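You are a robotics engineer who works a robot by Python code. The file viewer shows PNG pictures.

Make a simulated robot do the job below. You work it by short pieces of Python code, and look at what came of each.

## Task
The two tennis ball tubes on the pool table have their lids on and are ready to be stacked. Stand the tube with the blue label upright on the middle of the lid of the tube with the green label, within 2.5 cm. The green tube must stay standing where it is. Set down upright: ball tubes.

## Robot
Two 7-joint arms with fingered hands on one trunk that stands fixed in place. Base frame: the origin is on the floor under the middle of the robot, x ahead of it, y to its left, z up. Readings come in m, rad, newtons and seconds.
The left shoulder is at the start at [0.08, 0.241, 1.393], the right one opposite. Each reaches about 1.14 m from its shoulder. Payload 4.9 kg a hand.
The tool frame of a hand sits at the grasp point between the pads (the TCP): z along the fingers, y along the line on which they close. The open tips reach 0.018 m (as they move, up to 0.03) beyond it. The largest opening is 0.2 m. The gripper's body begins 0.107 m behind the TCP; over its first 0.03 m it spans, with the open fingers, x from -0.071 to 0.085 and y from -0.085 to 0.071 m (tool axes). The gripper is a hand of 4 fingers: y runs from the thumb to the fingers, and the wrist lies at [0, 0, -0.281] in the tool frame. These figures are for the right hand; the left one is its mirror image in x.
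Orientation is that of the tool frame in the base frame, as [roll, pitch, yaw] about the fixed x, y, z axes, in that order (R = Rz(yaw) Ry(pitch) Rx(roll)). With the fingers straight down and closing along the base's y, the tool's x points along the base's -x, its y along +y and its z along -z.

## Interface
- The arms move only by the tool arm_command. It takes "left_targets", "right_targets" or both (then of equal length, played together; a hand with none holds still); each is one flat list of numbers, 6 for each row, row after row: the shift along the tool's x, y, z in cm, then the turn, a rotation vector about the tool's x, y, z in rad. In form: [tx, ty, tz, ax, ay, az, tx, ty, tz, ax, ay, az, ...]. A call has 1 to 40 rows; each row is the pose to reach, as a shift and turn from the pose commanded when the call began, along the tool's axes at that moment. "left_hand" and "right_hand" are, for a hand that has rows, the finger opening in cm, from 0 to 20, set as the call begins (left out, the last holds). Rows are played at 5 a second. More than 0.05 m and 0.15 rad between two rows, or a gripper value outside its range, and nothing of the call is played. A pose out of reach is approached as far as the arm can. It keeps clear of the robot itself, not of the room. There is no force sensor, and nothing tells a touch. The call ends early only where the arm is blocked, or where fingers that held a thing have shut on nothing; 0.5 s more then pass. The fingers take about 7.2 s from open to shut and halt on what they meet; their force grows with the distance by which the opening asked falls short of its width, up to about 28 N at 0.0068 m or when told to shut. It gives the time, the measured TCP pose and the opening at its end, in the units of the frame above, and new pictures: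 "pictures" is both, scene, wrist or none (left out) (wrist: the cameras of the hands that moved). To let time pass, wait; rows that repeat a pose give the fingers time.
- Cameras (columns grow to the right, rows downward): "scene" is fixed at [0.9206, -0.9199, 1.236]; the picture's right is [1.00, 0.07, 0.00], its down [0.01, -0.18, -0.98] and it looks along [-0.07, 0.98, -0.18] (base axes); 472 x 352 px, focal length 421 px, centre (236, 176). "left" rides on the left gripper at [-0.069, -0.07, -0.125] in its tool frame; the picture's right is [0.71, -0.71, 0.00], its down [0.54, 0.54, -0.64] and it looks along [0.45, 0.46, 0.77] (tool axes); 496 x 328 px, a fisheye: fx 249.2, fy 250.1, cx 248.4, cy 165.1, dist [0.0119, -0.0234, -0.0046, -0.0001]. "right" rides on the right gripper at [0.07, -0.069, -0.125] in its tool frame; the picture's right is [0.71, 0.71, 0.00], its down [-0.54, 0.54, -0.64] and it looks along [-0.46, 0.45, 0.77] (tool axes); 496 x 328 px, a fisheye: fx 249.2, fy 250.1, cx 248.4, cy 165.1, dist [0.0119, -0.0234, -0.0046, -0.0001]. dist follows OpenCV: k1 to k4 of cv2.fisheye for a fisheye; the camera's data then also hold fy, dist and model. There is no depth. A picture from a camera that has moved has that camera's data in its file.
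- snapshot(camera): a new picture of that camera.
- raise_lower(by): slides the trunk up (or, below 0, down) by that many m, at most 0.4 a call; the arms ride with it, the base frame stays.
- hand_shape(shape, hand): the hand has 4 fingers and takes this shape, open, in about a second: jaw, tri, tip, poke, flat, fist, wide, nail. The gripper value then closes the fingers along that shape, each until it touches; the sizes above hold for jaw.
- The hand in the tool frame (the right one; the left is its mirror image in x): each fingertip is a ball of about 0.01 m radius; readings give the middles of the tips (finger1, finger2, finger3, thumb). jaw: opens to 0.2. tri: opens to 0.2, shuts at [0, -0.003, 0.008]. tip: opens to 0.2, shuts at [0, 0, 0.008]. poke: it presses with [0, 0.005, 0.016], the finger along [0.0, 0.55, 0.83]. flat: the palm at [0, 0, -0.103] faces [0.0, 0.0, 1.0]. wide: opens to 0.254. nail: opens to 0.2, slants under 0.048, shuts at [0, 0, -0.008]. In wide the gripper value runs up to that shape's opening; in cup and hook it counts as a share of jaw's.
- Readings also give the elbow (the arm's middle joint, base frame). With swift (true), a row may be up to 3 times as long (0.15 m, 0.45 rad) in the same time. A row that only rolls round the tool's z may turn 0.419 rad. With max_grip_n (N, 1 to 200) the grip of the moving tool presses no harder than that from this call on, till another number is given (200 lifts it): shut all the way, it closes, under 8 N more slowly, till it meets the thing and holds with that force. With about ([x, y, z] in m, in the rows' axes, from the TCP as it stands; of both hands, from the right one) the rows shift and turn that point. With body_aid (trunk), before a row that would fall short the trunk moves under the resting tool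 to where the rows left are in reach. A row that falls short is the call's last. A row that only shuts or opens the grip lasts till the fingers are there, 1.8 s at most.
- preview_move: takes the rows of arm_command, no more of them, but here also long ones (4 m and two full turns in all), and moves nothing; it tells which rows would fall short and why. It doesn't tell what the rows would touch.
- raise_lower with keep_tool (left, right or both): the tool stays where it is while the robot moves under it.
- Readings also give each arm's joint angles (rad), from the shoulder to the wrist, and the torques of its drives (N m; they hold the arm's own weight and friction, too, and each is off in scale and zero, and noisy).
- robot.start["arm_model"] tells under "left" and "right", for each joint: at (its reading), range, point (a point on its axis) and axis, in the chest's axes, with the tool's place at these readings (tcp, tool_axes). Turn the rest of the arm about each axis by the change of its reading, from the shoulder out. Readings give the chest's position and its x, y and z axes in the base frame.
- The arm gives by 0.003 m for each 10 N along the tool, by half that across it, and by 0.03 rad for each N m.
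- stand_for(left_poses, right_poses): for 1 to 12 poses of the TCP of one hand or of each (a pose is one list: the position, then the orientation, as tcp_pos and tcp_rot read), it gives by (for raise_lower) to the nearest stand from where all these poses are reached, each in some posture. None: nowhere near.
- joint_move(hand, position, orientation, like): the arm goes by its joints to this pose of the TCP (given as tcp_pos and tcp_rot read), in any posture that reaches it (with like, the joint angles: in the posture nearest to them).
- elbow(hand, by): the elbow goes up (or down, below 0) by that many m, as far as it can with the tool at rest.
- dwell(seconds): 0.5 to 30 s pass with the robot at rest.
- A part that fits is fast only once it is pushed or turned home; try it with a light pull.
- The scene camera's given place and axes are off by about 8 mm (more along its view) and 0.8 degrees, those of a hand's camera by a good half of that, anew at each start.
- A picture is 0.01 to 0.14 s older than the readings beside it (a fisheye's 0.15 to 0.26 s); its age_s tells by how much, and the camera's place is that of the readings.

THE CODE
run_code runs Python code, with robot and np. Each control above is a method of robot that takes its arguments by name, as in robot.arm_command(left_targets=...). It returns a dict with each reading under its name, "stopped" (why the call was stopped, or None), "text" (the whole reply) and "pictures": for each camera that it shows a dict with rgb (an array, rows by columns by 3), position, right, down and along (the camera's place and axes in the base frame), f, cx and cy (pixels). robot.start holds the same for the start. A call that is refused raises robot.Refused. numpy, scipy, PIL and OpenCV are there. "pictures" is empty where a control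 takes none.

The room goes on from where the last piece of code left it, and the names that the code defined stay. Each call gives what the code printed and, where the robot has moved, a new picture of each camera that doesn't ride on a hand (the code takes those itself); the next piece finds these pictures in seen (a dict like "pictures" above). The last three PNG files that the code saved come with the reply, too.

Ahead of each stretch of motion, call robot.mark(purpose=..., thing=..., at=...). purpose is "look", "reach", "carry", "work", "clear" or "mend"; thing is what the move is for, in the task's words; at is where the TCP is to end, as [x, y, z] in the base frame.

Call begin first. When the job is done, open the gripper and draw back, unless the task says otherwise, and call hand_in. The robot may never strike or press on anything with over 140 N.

Request:
begin()

```text
The code runs in /workdir/runs/start0.
time_s: 0.0
left_tcp_pos: [0.7634, 0.2678, 1.2568]
left_tcp_rot: [3.141, -0.002, 3.141]
left_grip_width: 0.1997
left_shape: jaw
left_fingertips: [[-0.1101, 0.0001, 0.0077], [0.0, 0.1095, 0.008], [0.1106, 0.0009, 0.0083], [0.0003, -0.1097, 0.0074]]
left_joint angles: [0.677, 1.475, -1.11, 1.48, 1.417, -2.016, 2.314]
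left_joint torques: [0.67, 34.86, 13.26, -0.28, 0.12, -0.01, 0.0]
left_elbow: [0.4517, 0.4935, 1.3697]
right_tcp_pos: [0.7042, -0.3657, 1.3048]
right_tcp_rot: [3.141, -0.003, -3.141]
right_grip_width: 0.1997
right_shape: jaw
right_fingertips: [[0.1083, 0.0003, 0.0078], [0.0002, 0.1094, 0.0076], [-0.1094, -0.0001, 0.008], [0.0002, -0.1099, 0.008]]
right_joint angles: [0.911, 1.569, -1.126, 1.606, 1.583, -2.014, -0.874]
right_joint torques: [1.58, 34.65, 12.68, 0.78, -0.1, 0.35, -0.54]
right_elbow: [0.3845, -0.5727, 1.4095]
trunk travel left (down, up): [-0.411, 0.429]
chest position: [0.0077, -0.0004, 1.3926]
chest axes: [[1.0, 0.0, -0.0054], [0.0, 1.0, 0.0005], [0.0054, -0.0005, 1.0]]
at 0 s; pictures: scene
```

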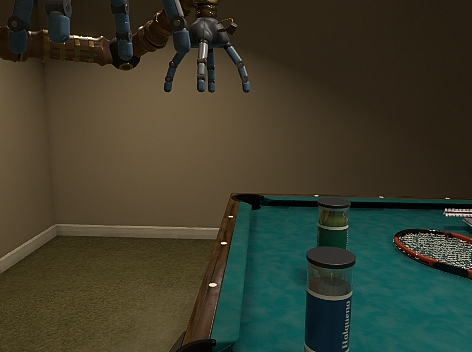

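```python
from PIL import Image
import cv2, json
print({k:(v if k not in('pictures',) else None) for k,v in robot.start.items()})
P={}
for c in ['scene','left','right']:
    r=robot.snapshot(camera=c)
    p=r['pictures'][c]; P[c]=p
    print(c,{k:v for k,v in p.items() if k!='rgb'})
    Image.fromarray(p['rgb']).resize((p['rgb'].shape[1]*3,p['rgb'].shape[0]*3),Image.LANCZOS).save(c+'0.png')
```

```text
{'stopped': None, 'text': 'time_s: 0.0\nleft_tcp_pos: [0.7634, 0.2678, 1.2568]\nleft_tcp_rot: [3.141, -0.002, 3.141]\nleft_grip_width: 0.1997\nleft_shape: jaw\nleft_fingertips: [[-0.1101, 0.0001, 0.0077], [0.0, 0.1095, 0.008], [0.1106, 0.0009, 0.0083], [0.0003, -0.1097, 0.0074]]\nleft_joint angles: [0.677, 1.475, -1.11, 1.48, 1.417, -2.016, 2.314]\nleft_joint torques: [0.67, 34.86, 13.26, -0.28, 0.12, -0.01, 0.0]\nleft_elbow: [0.4517, 0.4935, 1.3697]\nright_tcp_pos: [0.7042, -0.3657, 1.3048]\nright_tcp_rot: [3.141, -0.003, -3.141]\nright_grip_width: 0.1997\nright_shape: jaw\nright_fingertips: [[0.1083, 0.0003, 0.0078], [0.0002, 0.1094, 0.0076], [-0.1094, -0.0001, 0.008], [0.0002, -0.1099, 0.008]]\nright_joint angles: [0.911, 1.569, -1.126, 1.606, 1.583, -2.014, -0.874]\nright_joint torques: [1.58, 34.65, 12.68, 0.78, -0.1, 0.35, -0.54]\nright_elbow: [0.3845, -0.5727, 1.4095]\ntrunk travel left (down, up): [-0.411, 0.429]\nchest position: [0.0077, -0.0004, 1.3926]\nchest axes: [[1.0, 0.0, -0.0054], [0.0, 1.0, 0.0005], [0.0054, -0.0005, 1.0]]', 'time_s': 0.0, 'left_tcp_pos': [0.7634, 0.2678, 1.2568], 'left_tcp_rot': [3.141, -0.002, 3.141], 'left_grip_width': 0.1997, 'left_shape': 'jaw', 'left_fingertips': [[-0.1101, 0.0001, 0.0077], [0.0, 0.1095, 0.008], [0.1106, 0.0009, 0.0083], [0.0003, -0.1097, 0.0074]], 'left_joint angles': [0.677, 1.475, -1.11, 1.48, 1.417, -2.016, 2.314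], 'left_joint torques': [0.67, 34.86, 13.26, -0.28, 0.12, -0.01, 0.0], 'left_elbow': [0.4517, 0.4935, 1.3697], 'right_tcp_pos': [0.7042, -0.3657, 1.3048], 'right_tcp_rot': [3.141, -0.003, -3.141], 'right_grip_width': 0.1997, 'right_shape': 'jaw', 'right_fingertips': [[0.1083, 0.0003, 0.0078], [0.0002, 0.1094, 0.0076], [-0.1094, -0.0001, 0.008], [0.0002, -0.1099, 0.008]], 'right_joint angles': [0.911, 1.569, -1.126, 1.606, 1.583, -2.014, -0.874], 'right_joint torques': [1.58, 34.65, 12.68, 0.78, -0.1, 0.35, -0.54], 'right_elbow': [0.3845, -0.5727, 1.4095], 'trunk travel left (down, up)': [-0.411, 0.429], 'chest position': [0.0077, -0.0004, 1.3926], 'chest axes': [[1.0, 0.0, -0.0054], [0.0, 1.0, 0.0005], [0.0054, -0.0005, 1.0]], 'pictures': None, 'arm_model': {'left': {'at': [0.67771, 1.47533, -1.10933, 1.47952, 1.41651, -2.01533, 2.31431], 'range': [[-1.8675, 1.8675], [-1.15192, 2.16421], [-2.56563, 2.56563], [0.03491, 2.56563], [-2.86234, 2.86234], [-2.00713, 2.00713], [-3.00197, 3.00197]], 'point': [[0.0719, 0.2416, 0.1107], [0.0725, 0.2416, 0.0004], [0.1766, 0.3253, -0.0118], [0.4441, 0.4929, -0.022], [0.5611, 0.4404, 0.0302], [0.7464, 0.2689, 0.1528], [0.7471, 0.2689, 0.0828]], 'axis': [[-0.0054, 0.0005, 1.0], [0.6269, -0.7791, 0.0037], [-0.776, -0.6241, 0.0915], [0.2174, -0.4008, -0.89], [-0.6603, 0.6111, -0.4366], [-0.6768, -0.7361, -0.0066], [-0.0098, 0.0001, 1.0]], 'slides': [False, False, False, False, False, False, False], 'tcp': [0.7492, 0.2689, -0.1279], 'tool_axes': [[-1.0, 0.0, -0.0098], [0.0, 1.0, -0.0001], [0.0098, -0.0001, -1.0]]}, 'right': {'at': [0.91193, 1.56975, -1.12504, 1.60553, 1.58266, -2.01324, -0.87528], 'range': [[-1.8675, 1.8675], [-1.15192, 2.16421], [-2.56563, 2.56563], [0.03491, 2.56563], [-2.86234, 2.86234], [-2.00713, 2.00713], [-3.00197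, 3.00197]], 'point': [[0.0719, -0.2402, 0.111], [0.0725, -0.2403, 0.0007], [0.1547, -0.3464, 0.001], [0.3758, -0.571, 0.0198], [0.4932, -0.5264, 0.0779], [0.6868, -0.3638, 0.1999], [0.6875, -0.3638, 0.1299]], 'axis': [[0.0054, -0.0005, -1.0], [-0.7907, -0.6122, -0.004], [0.6122, -0.7907, 0.0026], [-0.3451, -0.2643, 0.9006], [0.6897, 0.5794, 0.4343], [0.6406, -0.7678, 0.0071], [0.0098, -0.0011, -1.0]], 'slides': [False, False, False, False, False, False, False], 'tcp': [0.6896, -0.3641, -0.0808], 'tool_axes': [[-1.0, 0.0002, -0.0098], [0.0002, 1.0, -0.0011], [0.0098, -0.0011, -1.0]]}}}
scene {'position': array([ 0.9206, -0.9199,  1.236 ]), 'right': array([0.9976, 0.0696, 0.    ]), 'down': array([ 0.0128, -0.1836, -0.9829]), 'along': array([-0.0684,  0.9805, -0.1841]), 'f': 420.8, 'cx': 236.0, 'cy': 176.0, 'age_s': 0.052}
left {'position': array([0.831 , 0.1972, 1.3815]), 'right': array([-0.7072, -0.707 , -0.0009]), 'down': array([-0.5418,  0.5411,  0.6431]), 'along': array([-0.4542,  0.4553, -0.7658]), 'f': 249.2, 'cx': 248.4, 'cy': 165.1, 'fy': 250.1, 'dist': array([ 0.0119, -0.0234, -0.0046, -0.0001]), 'model': 'fisheye', 'age_s': 0.216}
right {'position': array([ 0.6345, -0.4356,  1.428 ]), 'right': array([-7.067e-01,  7.076e-01, -6.000e-04]), 'down': array([0.5426, 0.5425, 0.6414]), 'along': array([ 0.454 ,  0.4529, -0.7672]), 'f': 249.2, 'cx': 248.4, 'cy': 165.1, 'fy': 250.1, 'dist': array([ 0.0119, -0.0234, -0.0046, -0.0001]), 'model': 'fisheye', 'age_s': 0.217}
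at 0 s; pictures: scene0.png, left0.png, right0.png
```

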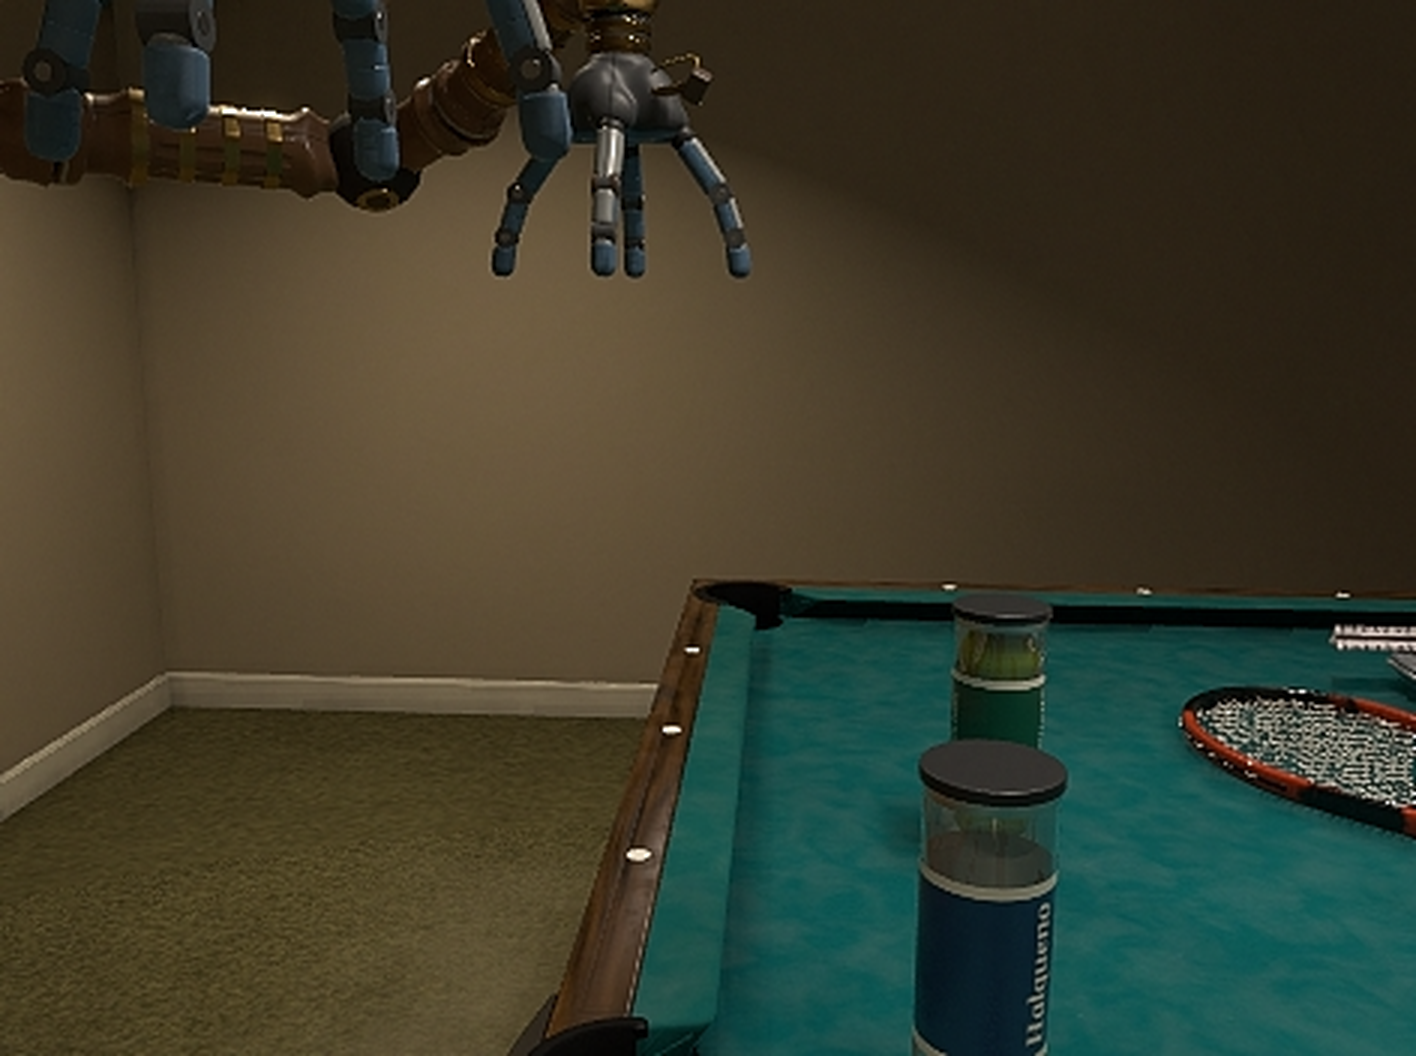

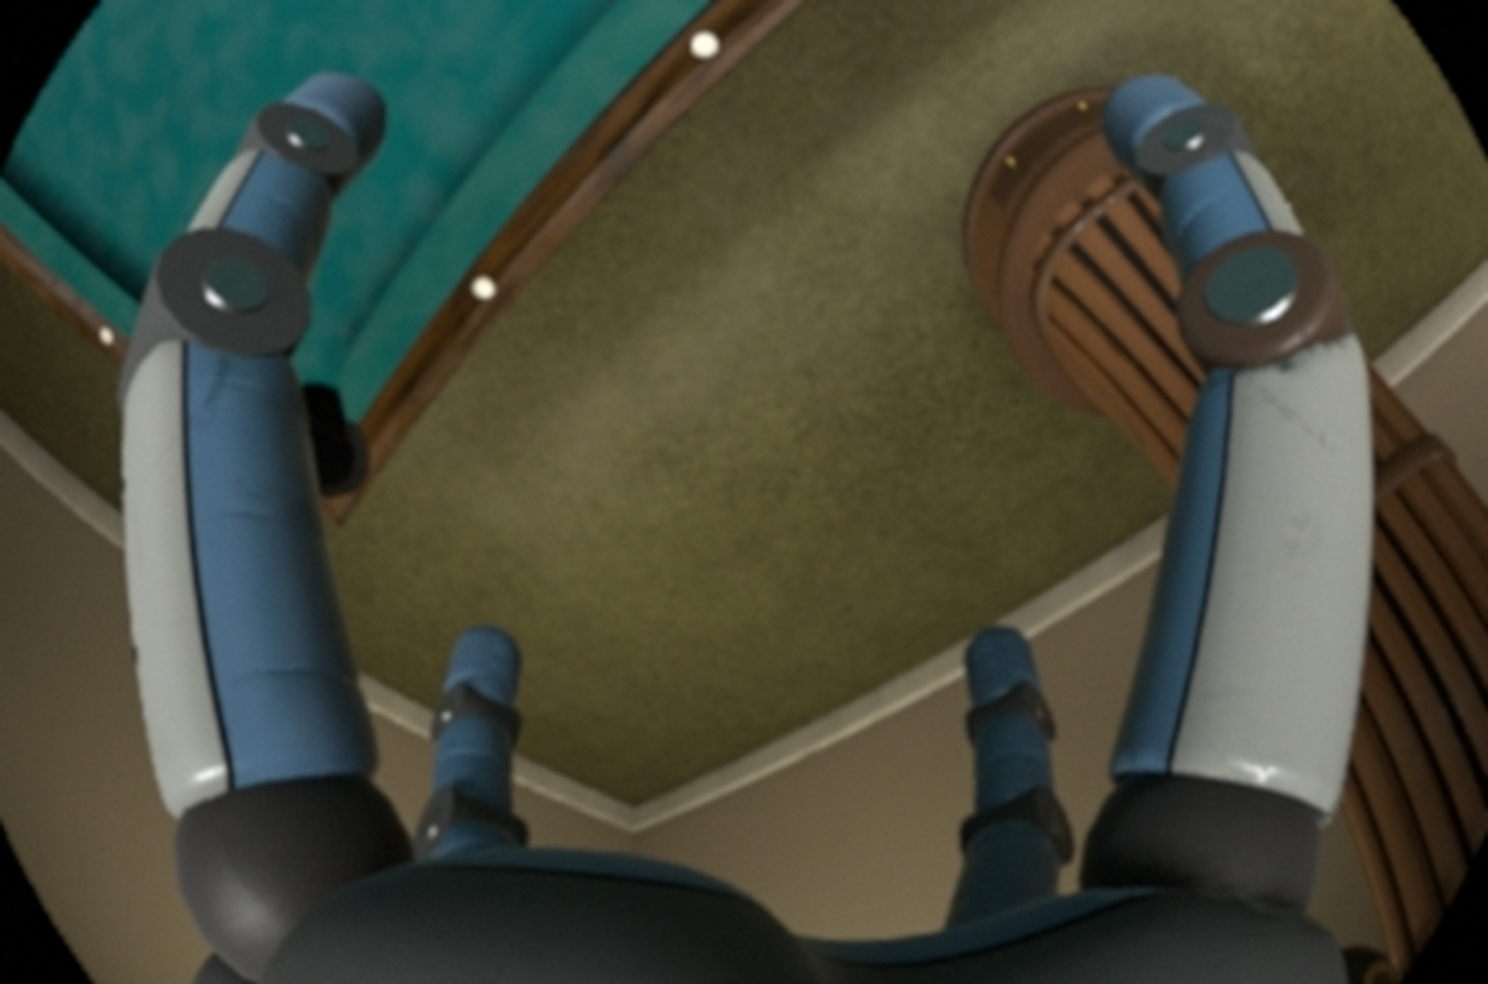

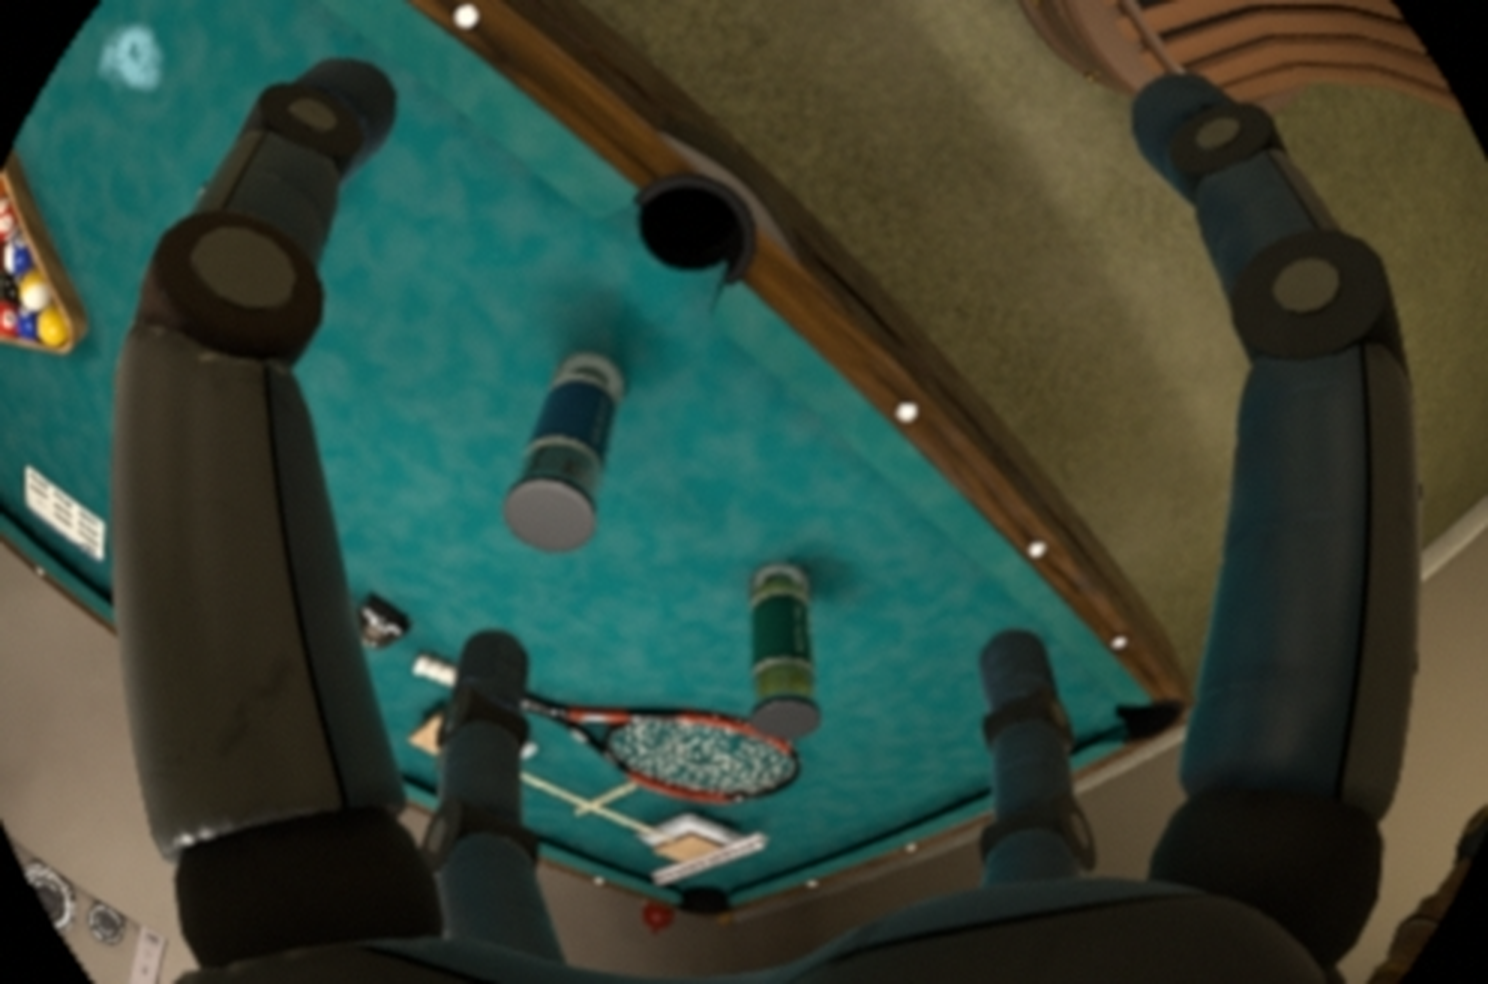

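```python
from scipy.spatial.transform import Rotation as Rot
from scipy.optimize import least_squares
def ray(p,u,v):
    if p.get('model')=='fisheye':
        K=np.array([[p['f'],0,p['cx']],[0,p['fy'],p['cy']],[0,0,1]])
        xd=(u-p['cx'])/p['f']; yd=(v-p['cy'])/p['fy']; td=np.hypot(xd,yd); t=td
        k=p['dist']
        for i in range(30):
            t=t-(t*(1+k[0]*t**2+k[1]*t**4+k[2]*t**6+k[3]*t**8)-td)/(1+3*k[0]*t**2+5*k[1]*t**4+7*k[2]*t**6+9*k[3]*t**8)
        d=np.array([np.sin(t)*xd/td,np.sin(t)*yd/td,np.cos(t)])
    else:
        d=np.array([(u-p['cx'])/p['f'],(v-p['cy'])/p['f'],1])
    w=d[0]*p['right']+d[1]*p['down']+d[2]*p['along']
    return np.array(p['position']),w/np.linalg.norm(w)
def proj(p,X):
    X=np.atleast_2d(X)-p['position']
    x=X@p['right'];y=X@p['down'];z=X@p['along']
    if p.get('model')=='fisheye':
        r=np.hypot(x,y);t=np.arctan2(r,z);k=p['dist']
        td=t*(1+k[0]*t**2+k[1]*t**4+k[2]*t**6+k[3]*t**8)
        return np.c_[p['cx']+p['f']*td*x/r,p['cy']+p['fy']*td*y/r]
    return np.c_[p['cx']+p['f']*x/z,p['cy']+p['f']*y/z]
def tri(rs):
    A=np.zeros((3,3));b=np.zeros(3)
    for o,d in rs:
        M=np.eye(3)-np.outer(d,d);A+=M;b+=M@o
    X=np.linalg.solve(A,b)
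    return X,[np.linalg.norm(np.cross(X-o,d)) for o,d in rs]
def crop(p,u0,v0,u1,v1,s,name,gamma=0.7,pts=None):
    a=(255*(p['rgb'][v0:v1,u0:u1]/255.)**gamma).astype(np.uint8)
    a=cv2.resize(a,None,fx=s,fy=s,interpolation=cv2.INTER_CUBIC)
    if pts is not None:
        for u,v in pts:
            cv2.circle(a,(int(round((u-u0+.5)*s-.5)),int(round((v-v0+.5)*s-.5))),1,(255,0,0),-1)
    Image.fromarray(a).save(name)
def up3(x): return (x+0.5)/3-0.5
print('blue',tri([ray(P['scene'],up3(993),up3(767)),ray(P['right'],up3(551),up3(517))]))
print('green',tri([ray(P['scene'],up3(1002),up3(605)),ray(P['right'],up3(785),up3(719))]))
for s,r in [((638,855),(906,411)),((671,730),(1036,549)),((691,650),(1119,642))]:
    print('dot',tri([ray(P['scene'],*map(up3,s)),ray(P['right'],*map(up3,r))]))
for s,r in [((671,730),(704,45)),((691,650),(483,288))]:
    print('dotL',tri([ray(P['scene'],*map(up3,s)),ray(P['left'],*map(up3,r))]))
crop(P['scene'],280,185,385,352,7,'a.png')
crop(P['right'],150,100,300,260,7,'b.png')
```

```text
blue (array([ 1.02644402, -0.26959135,  0.984764  ]), [np.float64(0.0018963954879244937), np.float64(0.0018963954879244705)])
green (array([1.08388743, 0.06993362, 0.99007567]), [np.float64(0.0020770899956157884), np.float64(0.0020770899956157763)])
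dot (array([ 0.8057131 , -0.04379103,  0.8226791 ]), [np.float64(0.0006893645434092715), np.float64(0.0006893645434091404)])
dot (array([0.80542814, 0.21522439, 0.82875235]), [np.float64(0.0001236297068188259), np.float64(0.00012362970681878999)])
dot (array([0.80389363, 0.46661807, 0.83534131]), [np.float64(0.0007773590174809684), np.float64(0.0007773590174809824)])
dotL (array([0.80738394, 0.25753437, 0.81357779]), [np.float64(0.006324702237186044), np.float64(0.006324702237186044)])
dotL (array([0.80685304, 0.52676943, 0.81789196]), [np.float64(0.008643591280803224), np.float64(0.008643591280803218)])
at 0 s; pictures: a.png, b.png
```

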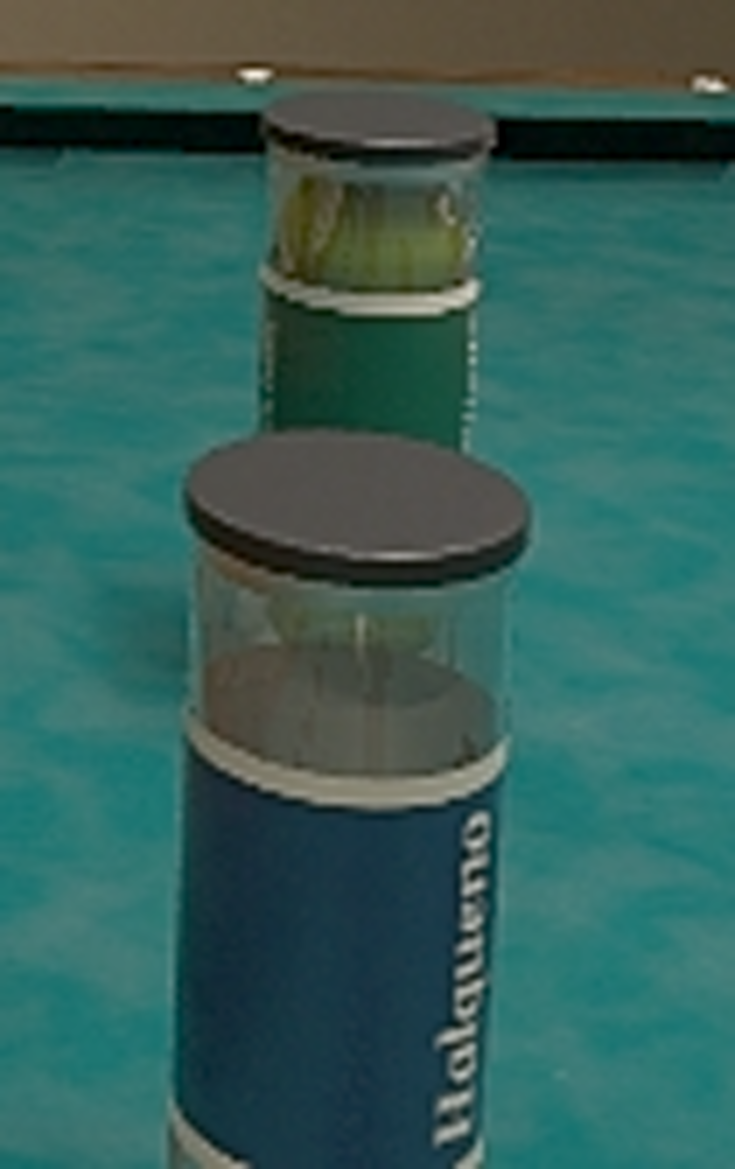

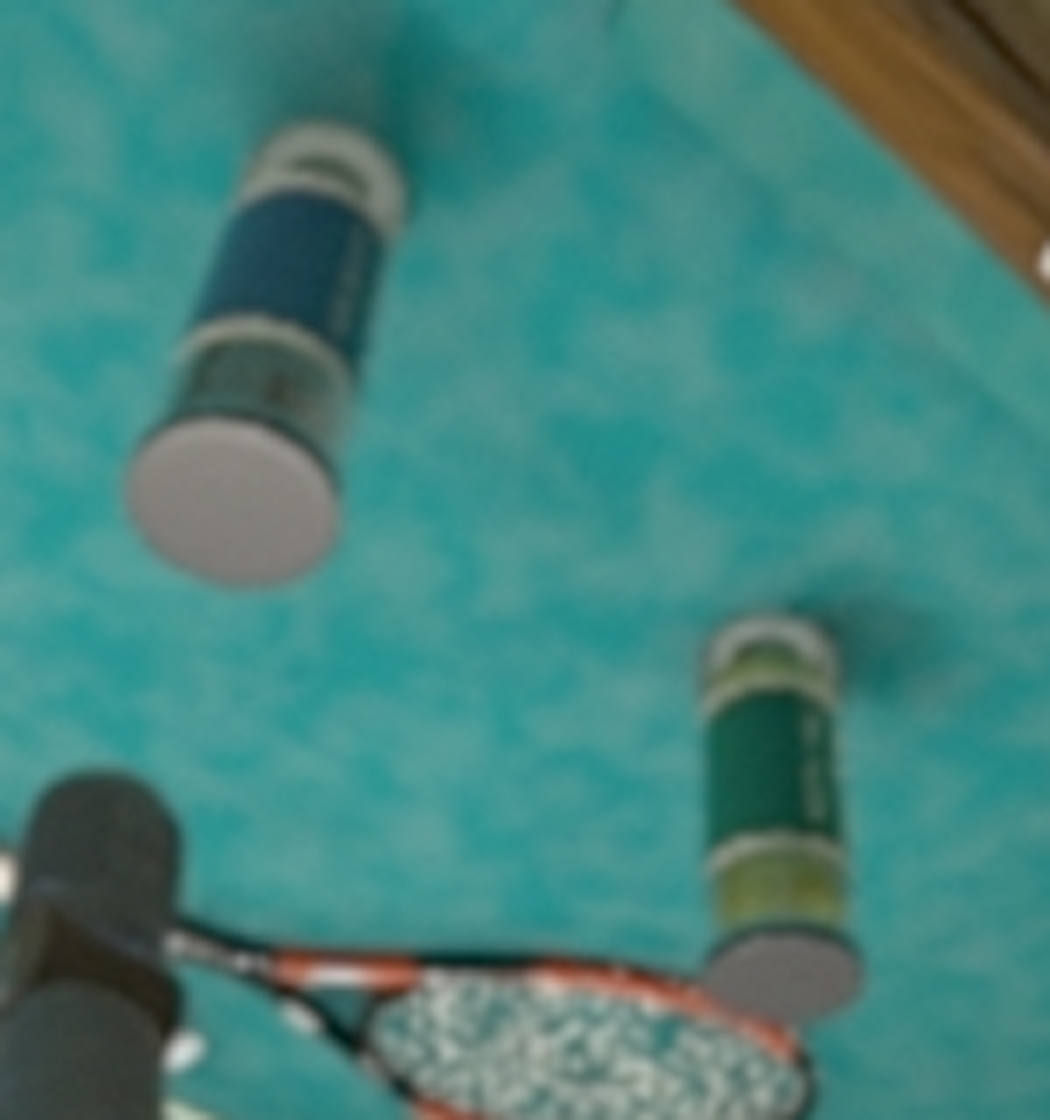

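```python
S=robot.start
def Rm(rpy): return Rot.from_euler('xyz',rpy).as_matrix()
def tips(r,h): return np.array(r[h+'_tcp_pos'])+np.array(r[h+'_fingertips'])@Rm(r[h+'_tcp_rot']).T
def avg(c,n=6):
    ps=[robot.snapshot(camera=c)['pictures'][c] for i in range(n)]
    p=dict(ps[-1]); p['rgb']=np.mean([q['rgb'] for q in ps],0).round().astype(np.uint8); return p
P={c:avg(c) for c in P}
T=np.r_[tips(S,'left'),tips(S,'right')]
print(proj(P['scene'],T))
crop(P['scene'],0,0,270,110,6,'a.png',0.55,proj(P['scene'],T))
print(proj(P['right'],tips(S,'right')))
crop(P['right'],0,0,496,328,3,'b.png',0.6,proj(P['right'],tips(S,'right')))
def Rside(yaw,tilt=0,roll=0):
    # camera on the right side of the hand
    z=np.array([1,0,0.]); c=np.array([0,-1,0.]); s=np.cross(z,c)
    R=np.c_[(c+s)/2**.5,(-c+s)/2**.5,z]
    return Rot.from_euler('ZY',[yaw,tilt]).as_matrix()@R@Rot.from_euler('z',roll).as_matrix()
print(Rside(0),np.linalg.det(Rside(0)))
def rel(p0,R0,p,R):
    return list(100*R0.T@(np.array(p)-p0))+list(Rot.from_matrix(R0.T@R).as_rotvec())
p0=np.array(S['right_tcp_pos']);R0=Rm(S['right_tcp_rot'])
way=[([0.90,-0.27,0.97],Rside(0)),([1.02,-0.27,0.92],Rside(0)),([1.02,-0.27,1.17],Rside(0)),([1.078,0.07,1.17],Rside(0.3)),([1.078,0.07,1.13],Rside(0.3))]
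print(robot.preview_move(right_targets=sum([rel(p0,R0,*w) for w in way],[]))['text'])
```

```text
[[248.87720251  92.47343538]
 [214.14690081  92.9031809 ]
 [170.30797157  92.59558521]
 [203.5415209   91.84598342]
 [ 19.46900361  49.86381381]
 [126.66478525  57.11380396]
 [182.81231166  49.22350636]
 [ 58.66863038  38.01398207]]
[[385.23961683  46.10737311]
 [334.42298131 221.71283527]
 [163.53839101 221.16272795]
 [111.20190751  43.7960401 ]]
[[ 0.          0.          1.        ]
 [-0.70710678  0.70710678  0.        ]
 [-0.70710678 -0.70710678  0.        ]] 0.9999999999999999
every row is in reach
right fingertips at the last pose, as now bent (base frame): [[1.107, -0.001, 1.054], [1.062, 0.146, 1.054], [1.061, 0.147, 1.208], [1.107, -0.001, 1.209]]
at 0 s; pictures: scene, a.png, b.png
```

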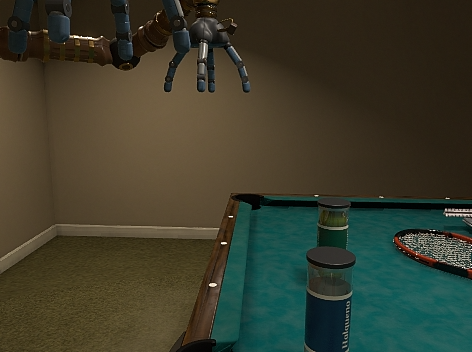

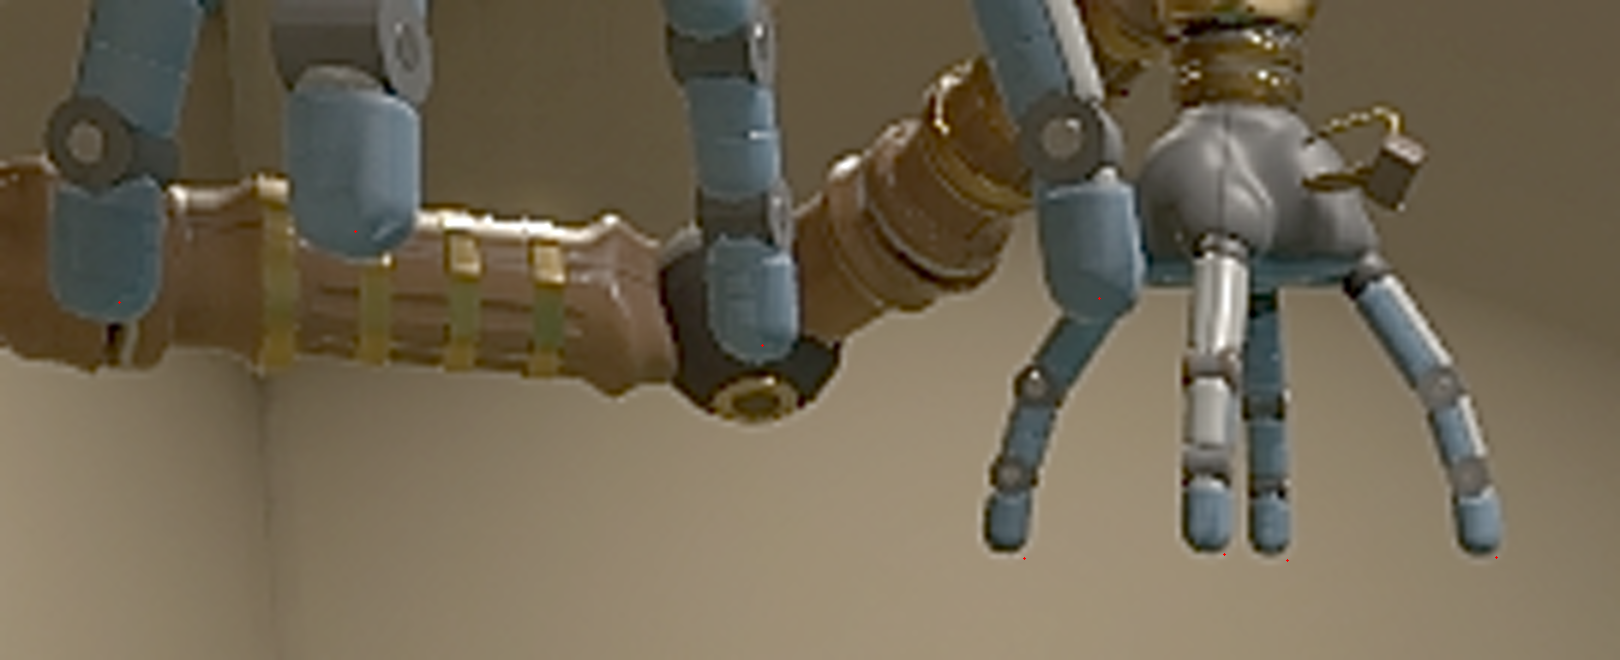

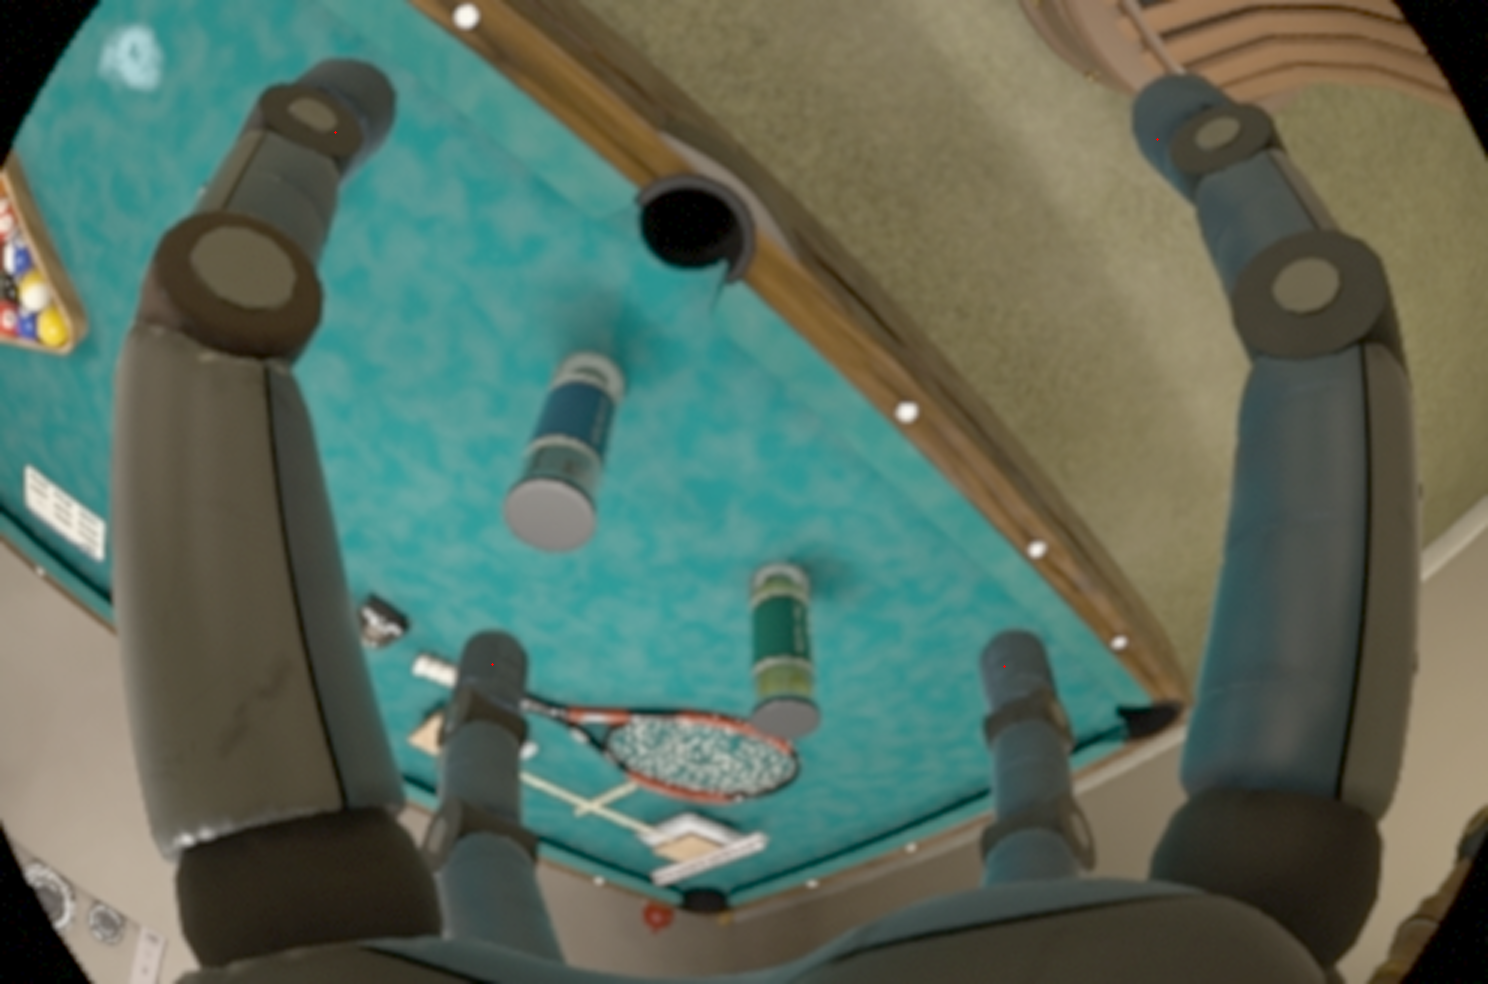

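```python
def un(x,y,s,u0=0,v0=0): return np.array([(x+.5)/s-.5+u0,(y+.5)/s-.5+v0])
def cent(p,uv,r=5):
    u,v=np.round(uv).astype(int); v0=max(v-r,0)
    a=p['rgb'][v0:v+r+1,u-r:u+r+1].astype(float).min(2)
    w=np.clip(a-(np.median(a)+a.max())/2,0,None)
    Y,X=np.mgrid[v0:v+r+1,u-r:u+r+1]
    return np.array([(w*X).sum(),(w*Y).sum()])/w.sum()
def adj(p,e):
    C=np.c_[p['right'],p['down'],p['along']]
    U,_,Vt=np.linalg.svd(C);C=U@Vt
    C2=C@Rot.from_rotvec(e[3:6]).as_matrix()
    q=dict(p);q['position']=p['position']+C@e[:3];q['right'],q['down'],q['along']=C2.T
    return q
tipS=np.array([un(*a,6) for a in [(1479,532),(1270,535),(1005,530),(1207,528),(105,272),(754,322),(1094,272),(355,200)]])
tipR=np.array([un(*a,3) for a in [(1178,122),(1013,661),(494,662),(347,106)]])
tipL=np.array([un(*a,3) for a in [(338,120),(486,658),(1000,658),(1150,122)]])
print(proj(P['left'],tips(S,'left'))*3)
dots=[('scene',1,(638,855)),('scene',2,(671,730)),('scene',3,(691,650)),('scene',11,(949,587)),('scene',12,(1144,591)),('scene',13,(1343,595)),
('right',-1,(466,15)),('right',1,(906,411)),('right',2,(1036,549)),('right',3,(1119,642)),('right',12,(911,847)),('right',13,(812,883)),
('left',2,(704,45)),('left',3,(483,288)),('left',11,(106,335))]
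dots=[(c,i,cent(P[c],un(*a,3),7 if abs(i)<10 else 3)) for c,i,a in dots]
def dotpos(t,i):
    x0,y0,h,s,yaw,off=t
    l=np.array([0,i*s]) if i<10 else np.array([off+(i-10)*s,4*s+off])
    c,sn=np.cos(yaw),np.sin(yaw)
    return np.array([x0+c*l[0]-sn*l[1],y0+sn*l[0]+c*l[1],h])
lid={('scene','b'):un(358,494,7,280,185),('scene','g'):un(378,117,7,280,185),('right','b'):un(233,503,7,150,100),('right','g'):un(784,979,7,150,100)}
def res(x,verbose=False):
    C={'scene':adj(P['scene'],x[0:6]),'right':adj(P['right'],x[6:12]),'left':adj(P['left'],x[12:18])}
    r=[x[0:3]/[.006,.006,.012],x[3:6]/.01,x[6:9]/.003,x[9:12]/.006,x[12:15]/.003,x[15:18]/.006]
    r.append((proj(C['scene'],T)-tipS).ravel()/0.8)
    r.append((proj(C['right'],tips(S,'right'))-tipR).ravel()/2)
    for c,i,uv in dots: r.append((proj(C[c],dotpos(x[18:24],i))[0]-uv)/0.4)
    for (c,k),uv in lid.items(): r.append((proj(C[c],x[24:27] if k=='b' else x[27:30])[0]-uv)/0.5)
    if verbose:
        for a in r: print(np.round(a,1))
    return np.concatenate(r)
x0=np.r_[np.zeros(18),.805,-.3,.82,.26,0,.08,1.026,-.27,.985,1.084,.07,.99]
sol=least_squares(res,x0,x_scale=.01);X0=sol.x;res(X0,True)
sd=np.sqrt(np.diag(np.linalg.inv(sol.jac.T@sol.jac)))
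np.set_printoptions(suppress=True,precision=4,linewidth=150)
print(X0.reshape(-1,6));print(sd.reshape(-1,6))
```

```text
[[ 325.28045424  125.49359625]
 [ 483.39291171  656.55862632]
 [ 993.94996252  660.16431751]
 [1148.83269629  125.02117441]]
[-0.6  0.  -0.3]
[-0.9  1.2 -0.6]
[-1.4  0.6  0.9]
[-0.9  1.5 -0.3]
[ 0.5 -0.2 -0.6]
[0.4 0.5 0.1]
[-0.3  0.7 -0.3  0.2  0.2  0.4 -0.1  0.3  0.8 -0.8 -0.4 -1.  -0.2  0.4
 -0.6  0.1]
[-0.7  0.8  0.  -0.6  0.1 -0.9 -0.7  0.6]
[0.6 0.3]
[ 0.5 -0.1]
[ 0.2 -0.3]
[0.6 0.3]
[-0.6 -0.7]
[-0.2  0.1]
[ 0.4 -0.6]
[-0.  -0.1]
[ 0.2 -0.2]
[-0.3 -0. ]
[0.2 0.3]
[0.5 0.2]
[ 0.4 -0.4]
[-0.3  0.2]
[0.1 0.1]
[-0.3  0.3]
[-0.2  0.2]
[-0.3  0.6]
[-0.1  0.3]
[[-0.0038  0.0001 -0.0034 -0.0091  0.0116 -0.0061]
 [-0.0042  0.0019  0.0026 -0.0052  0.009  -0.0016]
 [ 0.0016 -0.0006 -0.0018  0.0023  0.0027  0.0005]
 [ 0.8123 -0.3015  0.8031  0.2778 -0.0024  0.071 ]
 [ 1.0352 -0.2634  0.977   1.0992  0.094   0.9771]]
[[0.0017 0.0015 0.0025 0.0014 0.0018 0.002 ]
 [0.001  0.0008 0.0011 0.0017 0.0025 0.0027]
 [0.0024 0.0026 0.0024 0.0046 0.0034 0.0031]
 [0.0014 0.0018 0.0023 0.0013 0.0021 0.0021]
 [0.0018 0.0021 0.002  0.0022 0.0043 0.0022]]
at 0 s; pictures: none, as the robot has not moved
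```

```python
eS=X0[0:6];eR=X0[6:12];B=X0[24:27];G=X0[27:30]
def circ(c,z,r,n=40):
    a=np.linspace(0,2*np.pi,n,endpoint=False);return np.c_[c[0]+r*np.cos(a),c[1]+r*np.sin(a),np.full(n,z)]
pts=np.r_[circ(B,.977,.0395),circ(G,.977,.0395),circ(B,.762,.0375),circ(G,.762,.0375)]
crop(P['scene'],280,185,385,352,7,'a.png',.7,proj(adj(P['scene'],eS),pts))
crop(P['right'],150,100,300,260,7,'b.png',.7,proj(adj(P['right'],eR),pts))
M=S['arm_model']['right']
def fk(q,r=S):
    Rc=np.array(r['chest axes']).T;pc=np.array(r['chest position'])
    R=np.eye(3);t=np.zeros(3);J=[]
    for i in range(7):
        p=np.array(M['point'][i]);a=np.array(M['axis'][i]);a=a/np.linalg.norm(a)
        J.append(pc+Rc@(R@p+t))
        Ri=Rot.from_rotvec(a*(q[i]-M['at'][i])).as_matrix()
        t=t+R@(p-Ri@p);R=R@Ri
    return pc+Rc@(R@np.array(M['tcp'])+t),Rc@R@np.array(M['tool_axes']).T,np.array(J)
lo,hi=np.array(M['range']).T
def ik(p,R,q0):
    q0=np.clip(q0,lo+1e-3,hi-1e-3)
    def f(q):
        a,b,_=fk(q);return np.r_[(a-p)*100,Rot.from_matrix(R.T@b).as_rotvec()*30,(q-q0)*.3]
    s=least_squares(f,q0,bounds=(lo,hi));return s.x,np.linalg.norm(s.fun[:6])
def bez(ps,t):
    ps=[np.array(a,float) for a in ps]
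    while len(ps)>1: ps=[(1-t)*a+t*b for a,b in zip(ps[:-1],ps[1:])]
    return ps[0]
def slerp(Ra,Rb,t): return Ra@Rot.from_rotvec(t*Rot.from_matrix(Ra.T@Rb).as_rotvec()).as_matrix()
sm=lambda t:(1-np.cos(np.pi*np.clip(t,0,1)))/2
Rg=Rside(0.0)
pre=np.array([0.935,B[1],0.93])
N=22
path=[(bez([p0,p0+[.1,.04,-.1],pre+[-.04,0,.07],pre],sm(i/N)),slerp(R0,Rg,sm(i/N))) for i in range(1,N+1)]
more=[([1.03,B[1],.905],Rg),([1.03,B[1],1.0],Rg),([1.03,B[1],1.15],Rg),([1.07,-.08,1.16],Rside(.16)),([1.094,.092,1.15],Rside(.32)),([1.094,.092,1.12],Rside(.32)),([.96,.048,1.14],Rside(.32))]
q=np.array(S['right_joint angles'])
for p,R in path+more:
    q,e=ik(np.array(p),R,q);_,_,J=fk(q)
    print(np.round(p,3),np.round(q,2),round(e,2),'elb',J[3].round(2),'wr',J[5].round(2))
print(robot.preview_move(right_targets=sum([rel(p0,R0,*w) for w in path+more],[]))['text'])
```

```text
[ 0.706 -0.365  1.303] [ 0.9   1.57 -1.14  1.58  1.57 -2.   -0.9 ] 0.0 elb [ 0.39 -0.57  1.41] wr [ 0.7  -0.36  1.58]
[ 0.71  -0.363  1.299] [ 0.9   1.57 -1.14  1.59  1.55 -1.98 -0.9 ] 0.0 elb [ 0.39 -0.57  1.41] wr [ 0.7  -0.36  1.58]
[ 0.718 -0.36   1.291] [ 0.9   1.56 -1.15  1.62  1.51 -1.95 -0.91] 0.0 elb [ 0.39 -0.57  1.4 ] wr [ 0.7  -0.35  1.57]
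[ 0.728 -0.356  1.279] [ 0.91  1.54 -1.17  1.65  1.46 -1.91 -0.92] 0.0 elb [ 0.39 -0.57  1.4 ] wr [ 0.7  -0.34  1.56]
[ 0.74  -0.35   1.264] [ 0.91  1.53 -1.2   1.69  1.39 -1.86 -0.93] 0.0 elb [ 0.39 -0.57  1.39] wr [ 0.69 -0.33  1.54]
[ 0.755 -0.343  1.245] [ 0.91  1.5  -1.23  1.73  1.3  -1.79 -0.94] 0.0 elb [ 0.38 -0.57  1.38] wr [ 0.68 -0.32  1.52]
[ 0.771 -0.336  1.222] [ 0.92  1.48 -1.28  1.78  1.2  -1.72 -0.95] 0.0 elb [ 0.38 -0.57  1.36] wr [ 0.68 -0.3   1.48]
[ 0.788 -0.327  1.196] [ 0.92  1.44 -1.34  1.82  1.07 -1.63 -0.95] 0.0 elb [ 0.38 -0.57  1.34] wr [ 0.67 -0.29  1.45]
[ 0.806 -0.318  1.168] [ 0.93  1.4  -1.41  1.86  0.93 -1.54 -0.94] 0.0 elb [ 0.38 -0.57  1.32] wr [ 0.66 -0.28  1.4 ]
[ 0.824 -0.309  1.137] [ 0.93  1.36 -1.48  1.88  0.76 -1.45 -0.93] 0.0 elb [ 0.37 -0.57  1.3 ] wr [ 0.65 -0.26  1.35]
[ 0.842 -0.3    1.106] [ 0.93  1.31 -1.56  1.88  0.58 -1.35 -0.9 ] 0.0 elb [ 0.37 -0.56  1.28] wr [ 0.65 -0.25  1.3 ]
[ 0.859 -0.291  1.076] [ 0.93  1.25 -1.64  1.86  0.39 -1.25 -0.88] 0.0 elb [ 0.37 -0.56  1.25] wr [ 0.64 -0.25  1.25]
[ 0.874 -0.284  1.046] [ 0.93  1.19 -1.71  1.82  0.19 -1.16 -0.84] 0.0 elb [ 0.36 -0.55  1.22] wr [ 0.64 -0.24  1.19]
[ 0.888 -0.277  1.02 ] [ 0.93  1.13 -1.76  1.76 -0.   -1.06 -0.79] 0.0 elb [ 0.35 -0.54  1.2 ] wr [ 0.64 -0.24  1.14]
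[ 0.9   -0.272  0.997] [ 0.92  1.07 -1.8   1.69 -0.2  -0.97 -0.73] 0.0 elb [ 0.35 -0.53  1.17] wr [ 0.64 -0.24  1.09]
[ 0.91  -0.268  0.977] [ 0.91  1.02 -1.82  1.61 -0.39 -0.89 -0.66] 0.0 elb [ 0.34 -0.51  1.15] wr [ 0.64 -0.24  1.05]
[ 0.918 -0.266  0.961] [ 0.9   0.97 -1.83  1.53 -0.57 -0.83 -0.56] 0.0 elb [ 0.34 -0.5   1.13] wr [ 0.64 -0.25  1.01]
[ 0.925 -0.264  0.949] [ 0.89  0.94 -1.83  1.45 -0.74 -0.78 -0.46] 0.0 elb [ 0.34 -0.49  1.12] wr [ 0.65 -0.25  0.98]
[ 0.929 -0.264  0.94 ] [ 0.87  0.92 -1.83  1.38 -0.88 -0.76 -0.36] 0.0 elb [ 0.34 -0.48  1.11] wr [ 0.65 -0.26  0.96]
[ 0.933 -0.263  0.934] [ 0.85  0.91 -1.84  1.33 -0.98 -0.75 -0.28] 0.0 elb [ 0.34 -0.47  1.11] wr [ 0.65 -0.26  0.94]
[ 0.934 -0.263  0.931] [ 0.84  0.9  -1.84  1.3  -1.04 -0.76 -0.23] 0.0 elb [ 0.34 -0.47  1.11] wr [ 0.65 -0.26  0.93]
[ 0.935 -0.263  0.93 ] [ 0.84  0.9  -1.84  1.29 -1.06 -0.76 -0.21] 0.0 elb [ 0.34 -0.47  1.11] wr [ 0.65 -0.26  0.93]
[ 1.03  -0.263  0.905] [ 0.49  0.97 -1.78  0.77 -1.16 -0.69  0.18] 0.01 elb [ 0.42 -0.38  1.13] wr [ 0.75 -0.26  0.91]
[ 1.03  -0.263  1.   ] [ 0.64  1.08 -1.79  1.1  -0.89 -0.7  -0.14] 0.01 elb [ 0.42 -0.44  1.17] wr [ 0.75 -0.26  1.  ]
[ 1.03  -0.263  1.15 ] [ 0.73  1.31 -1.81  1.4  -0.51 -0.77 -0.39] 0.0 elb [ 0.43 -0.5   1.27] wr [ 0.75 -0.26  1.15]
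[ 1.07 -0.08  1.16] [ 0.43  1.32 -1.76  1.19 -0.5  -0.69 -0.37] 0.0 elb [ 0.49 -0.38  1.27] wr [ 0.79 -0.12  1.16]
[1.094 0.092 1.15 ] [ 0.09  1.3  -1.71  0.81 -0.64 -0.52 -0.18] 0.01 elb [ 0.51 -0.24  1.27] wr [0.83 0.   1.15]
[1.094 0.092 1.12 ] [ 0.06  1.27 -1.71  0.74 -0.74 -0.51 -0.09] 0.0 elb [ 0.51 -0.22  1.25] wr [0.83 0.   1.12]
[0.96  0.048 1.14 ] [ 0.41  1.32 -1.86  1.47 -0.5  -0.85 -0.38] 0.01 elb [ 0.49 -0.38  1.27] wr [ 0.69 -0.04  1.14]
every row is in reach
right fingertips at the last pose, as now bent (base frame): [[0.991, -0.022, 1.064], [0.942, 0.124, 1.063], [0.942, 0.124, 1.218], [0.99, -0.023, 1.219]]
at 0 s; pictures: scene, a.png, b.png
```

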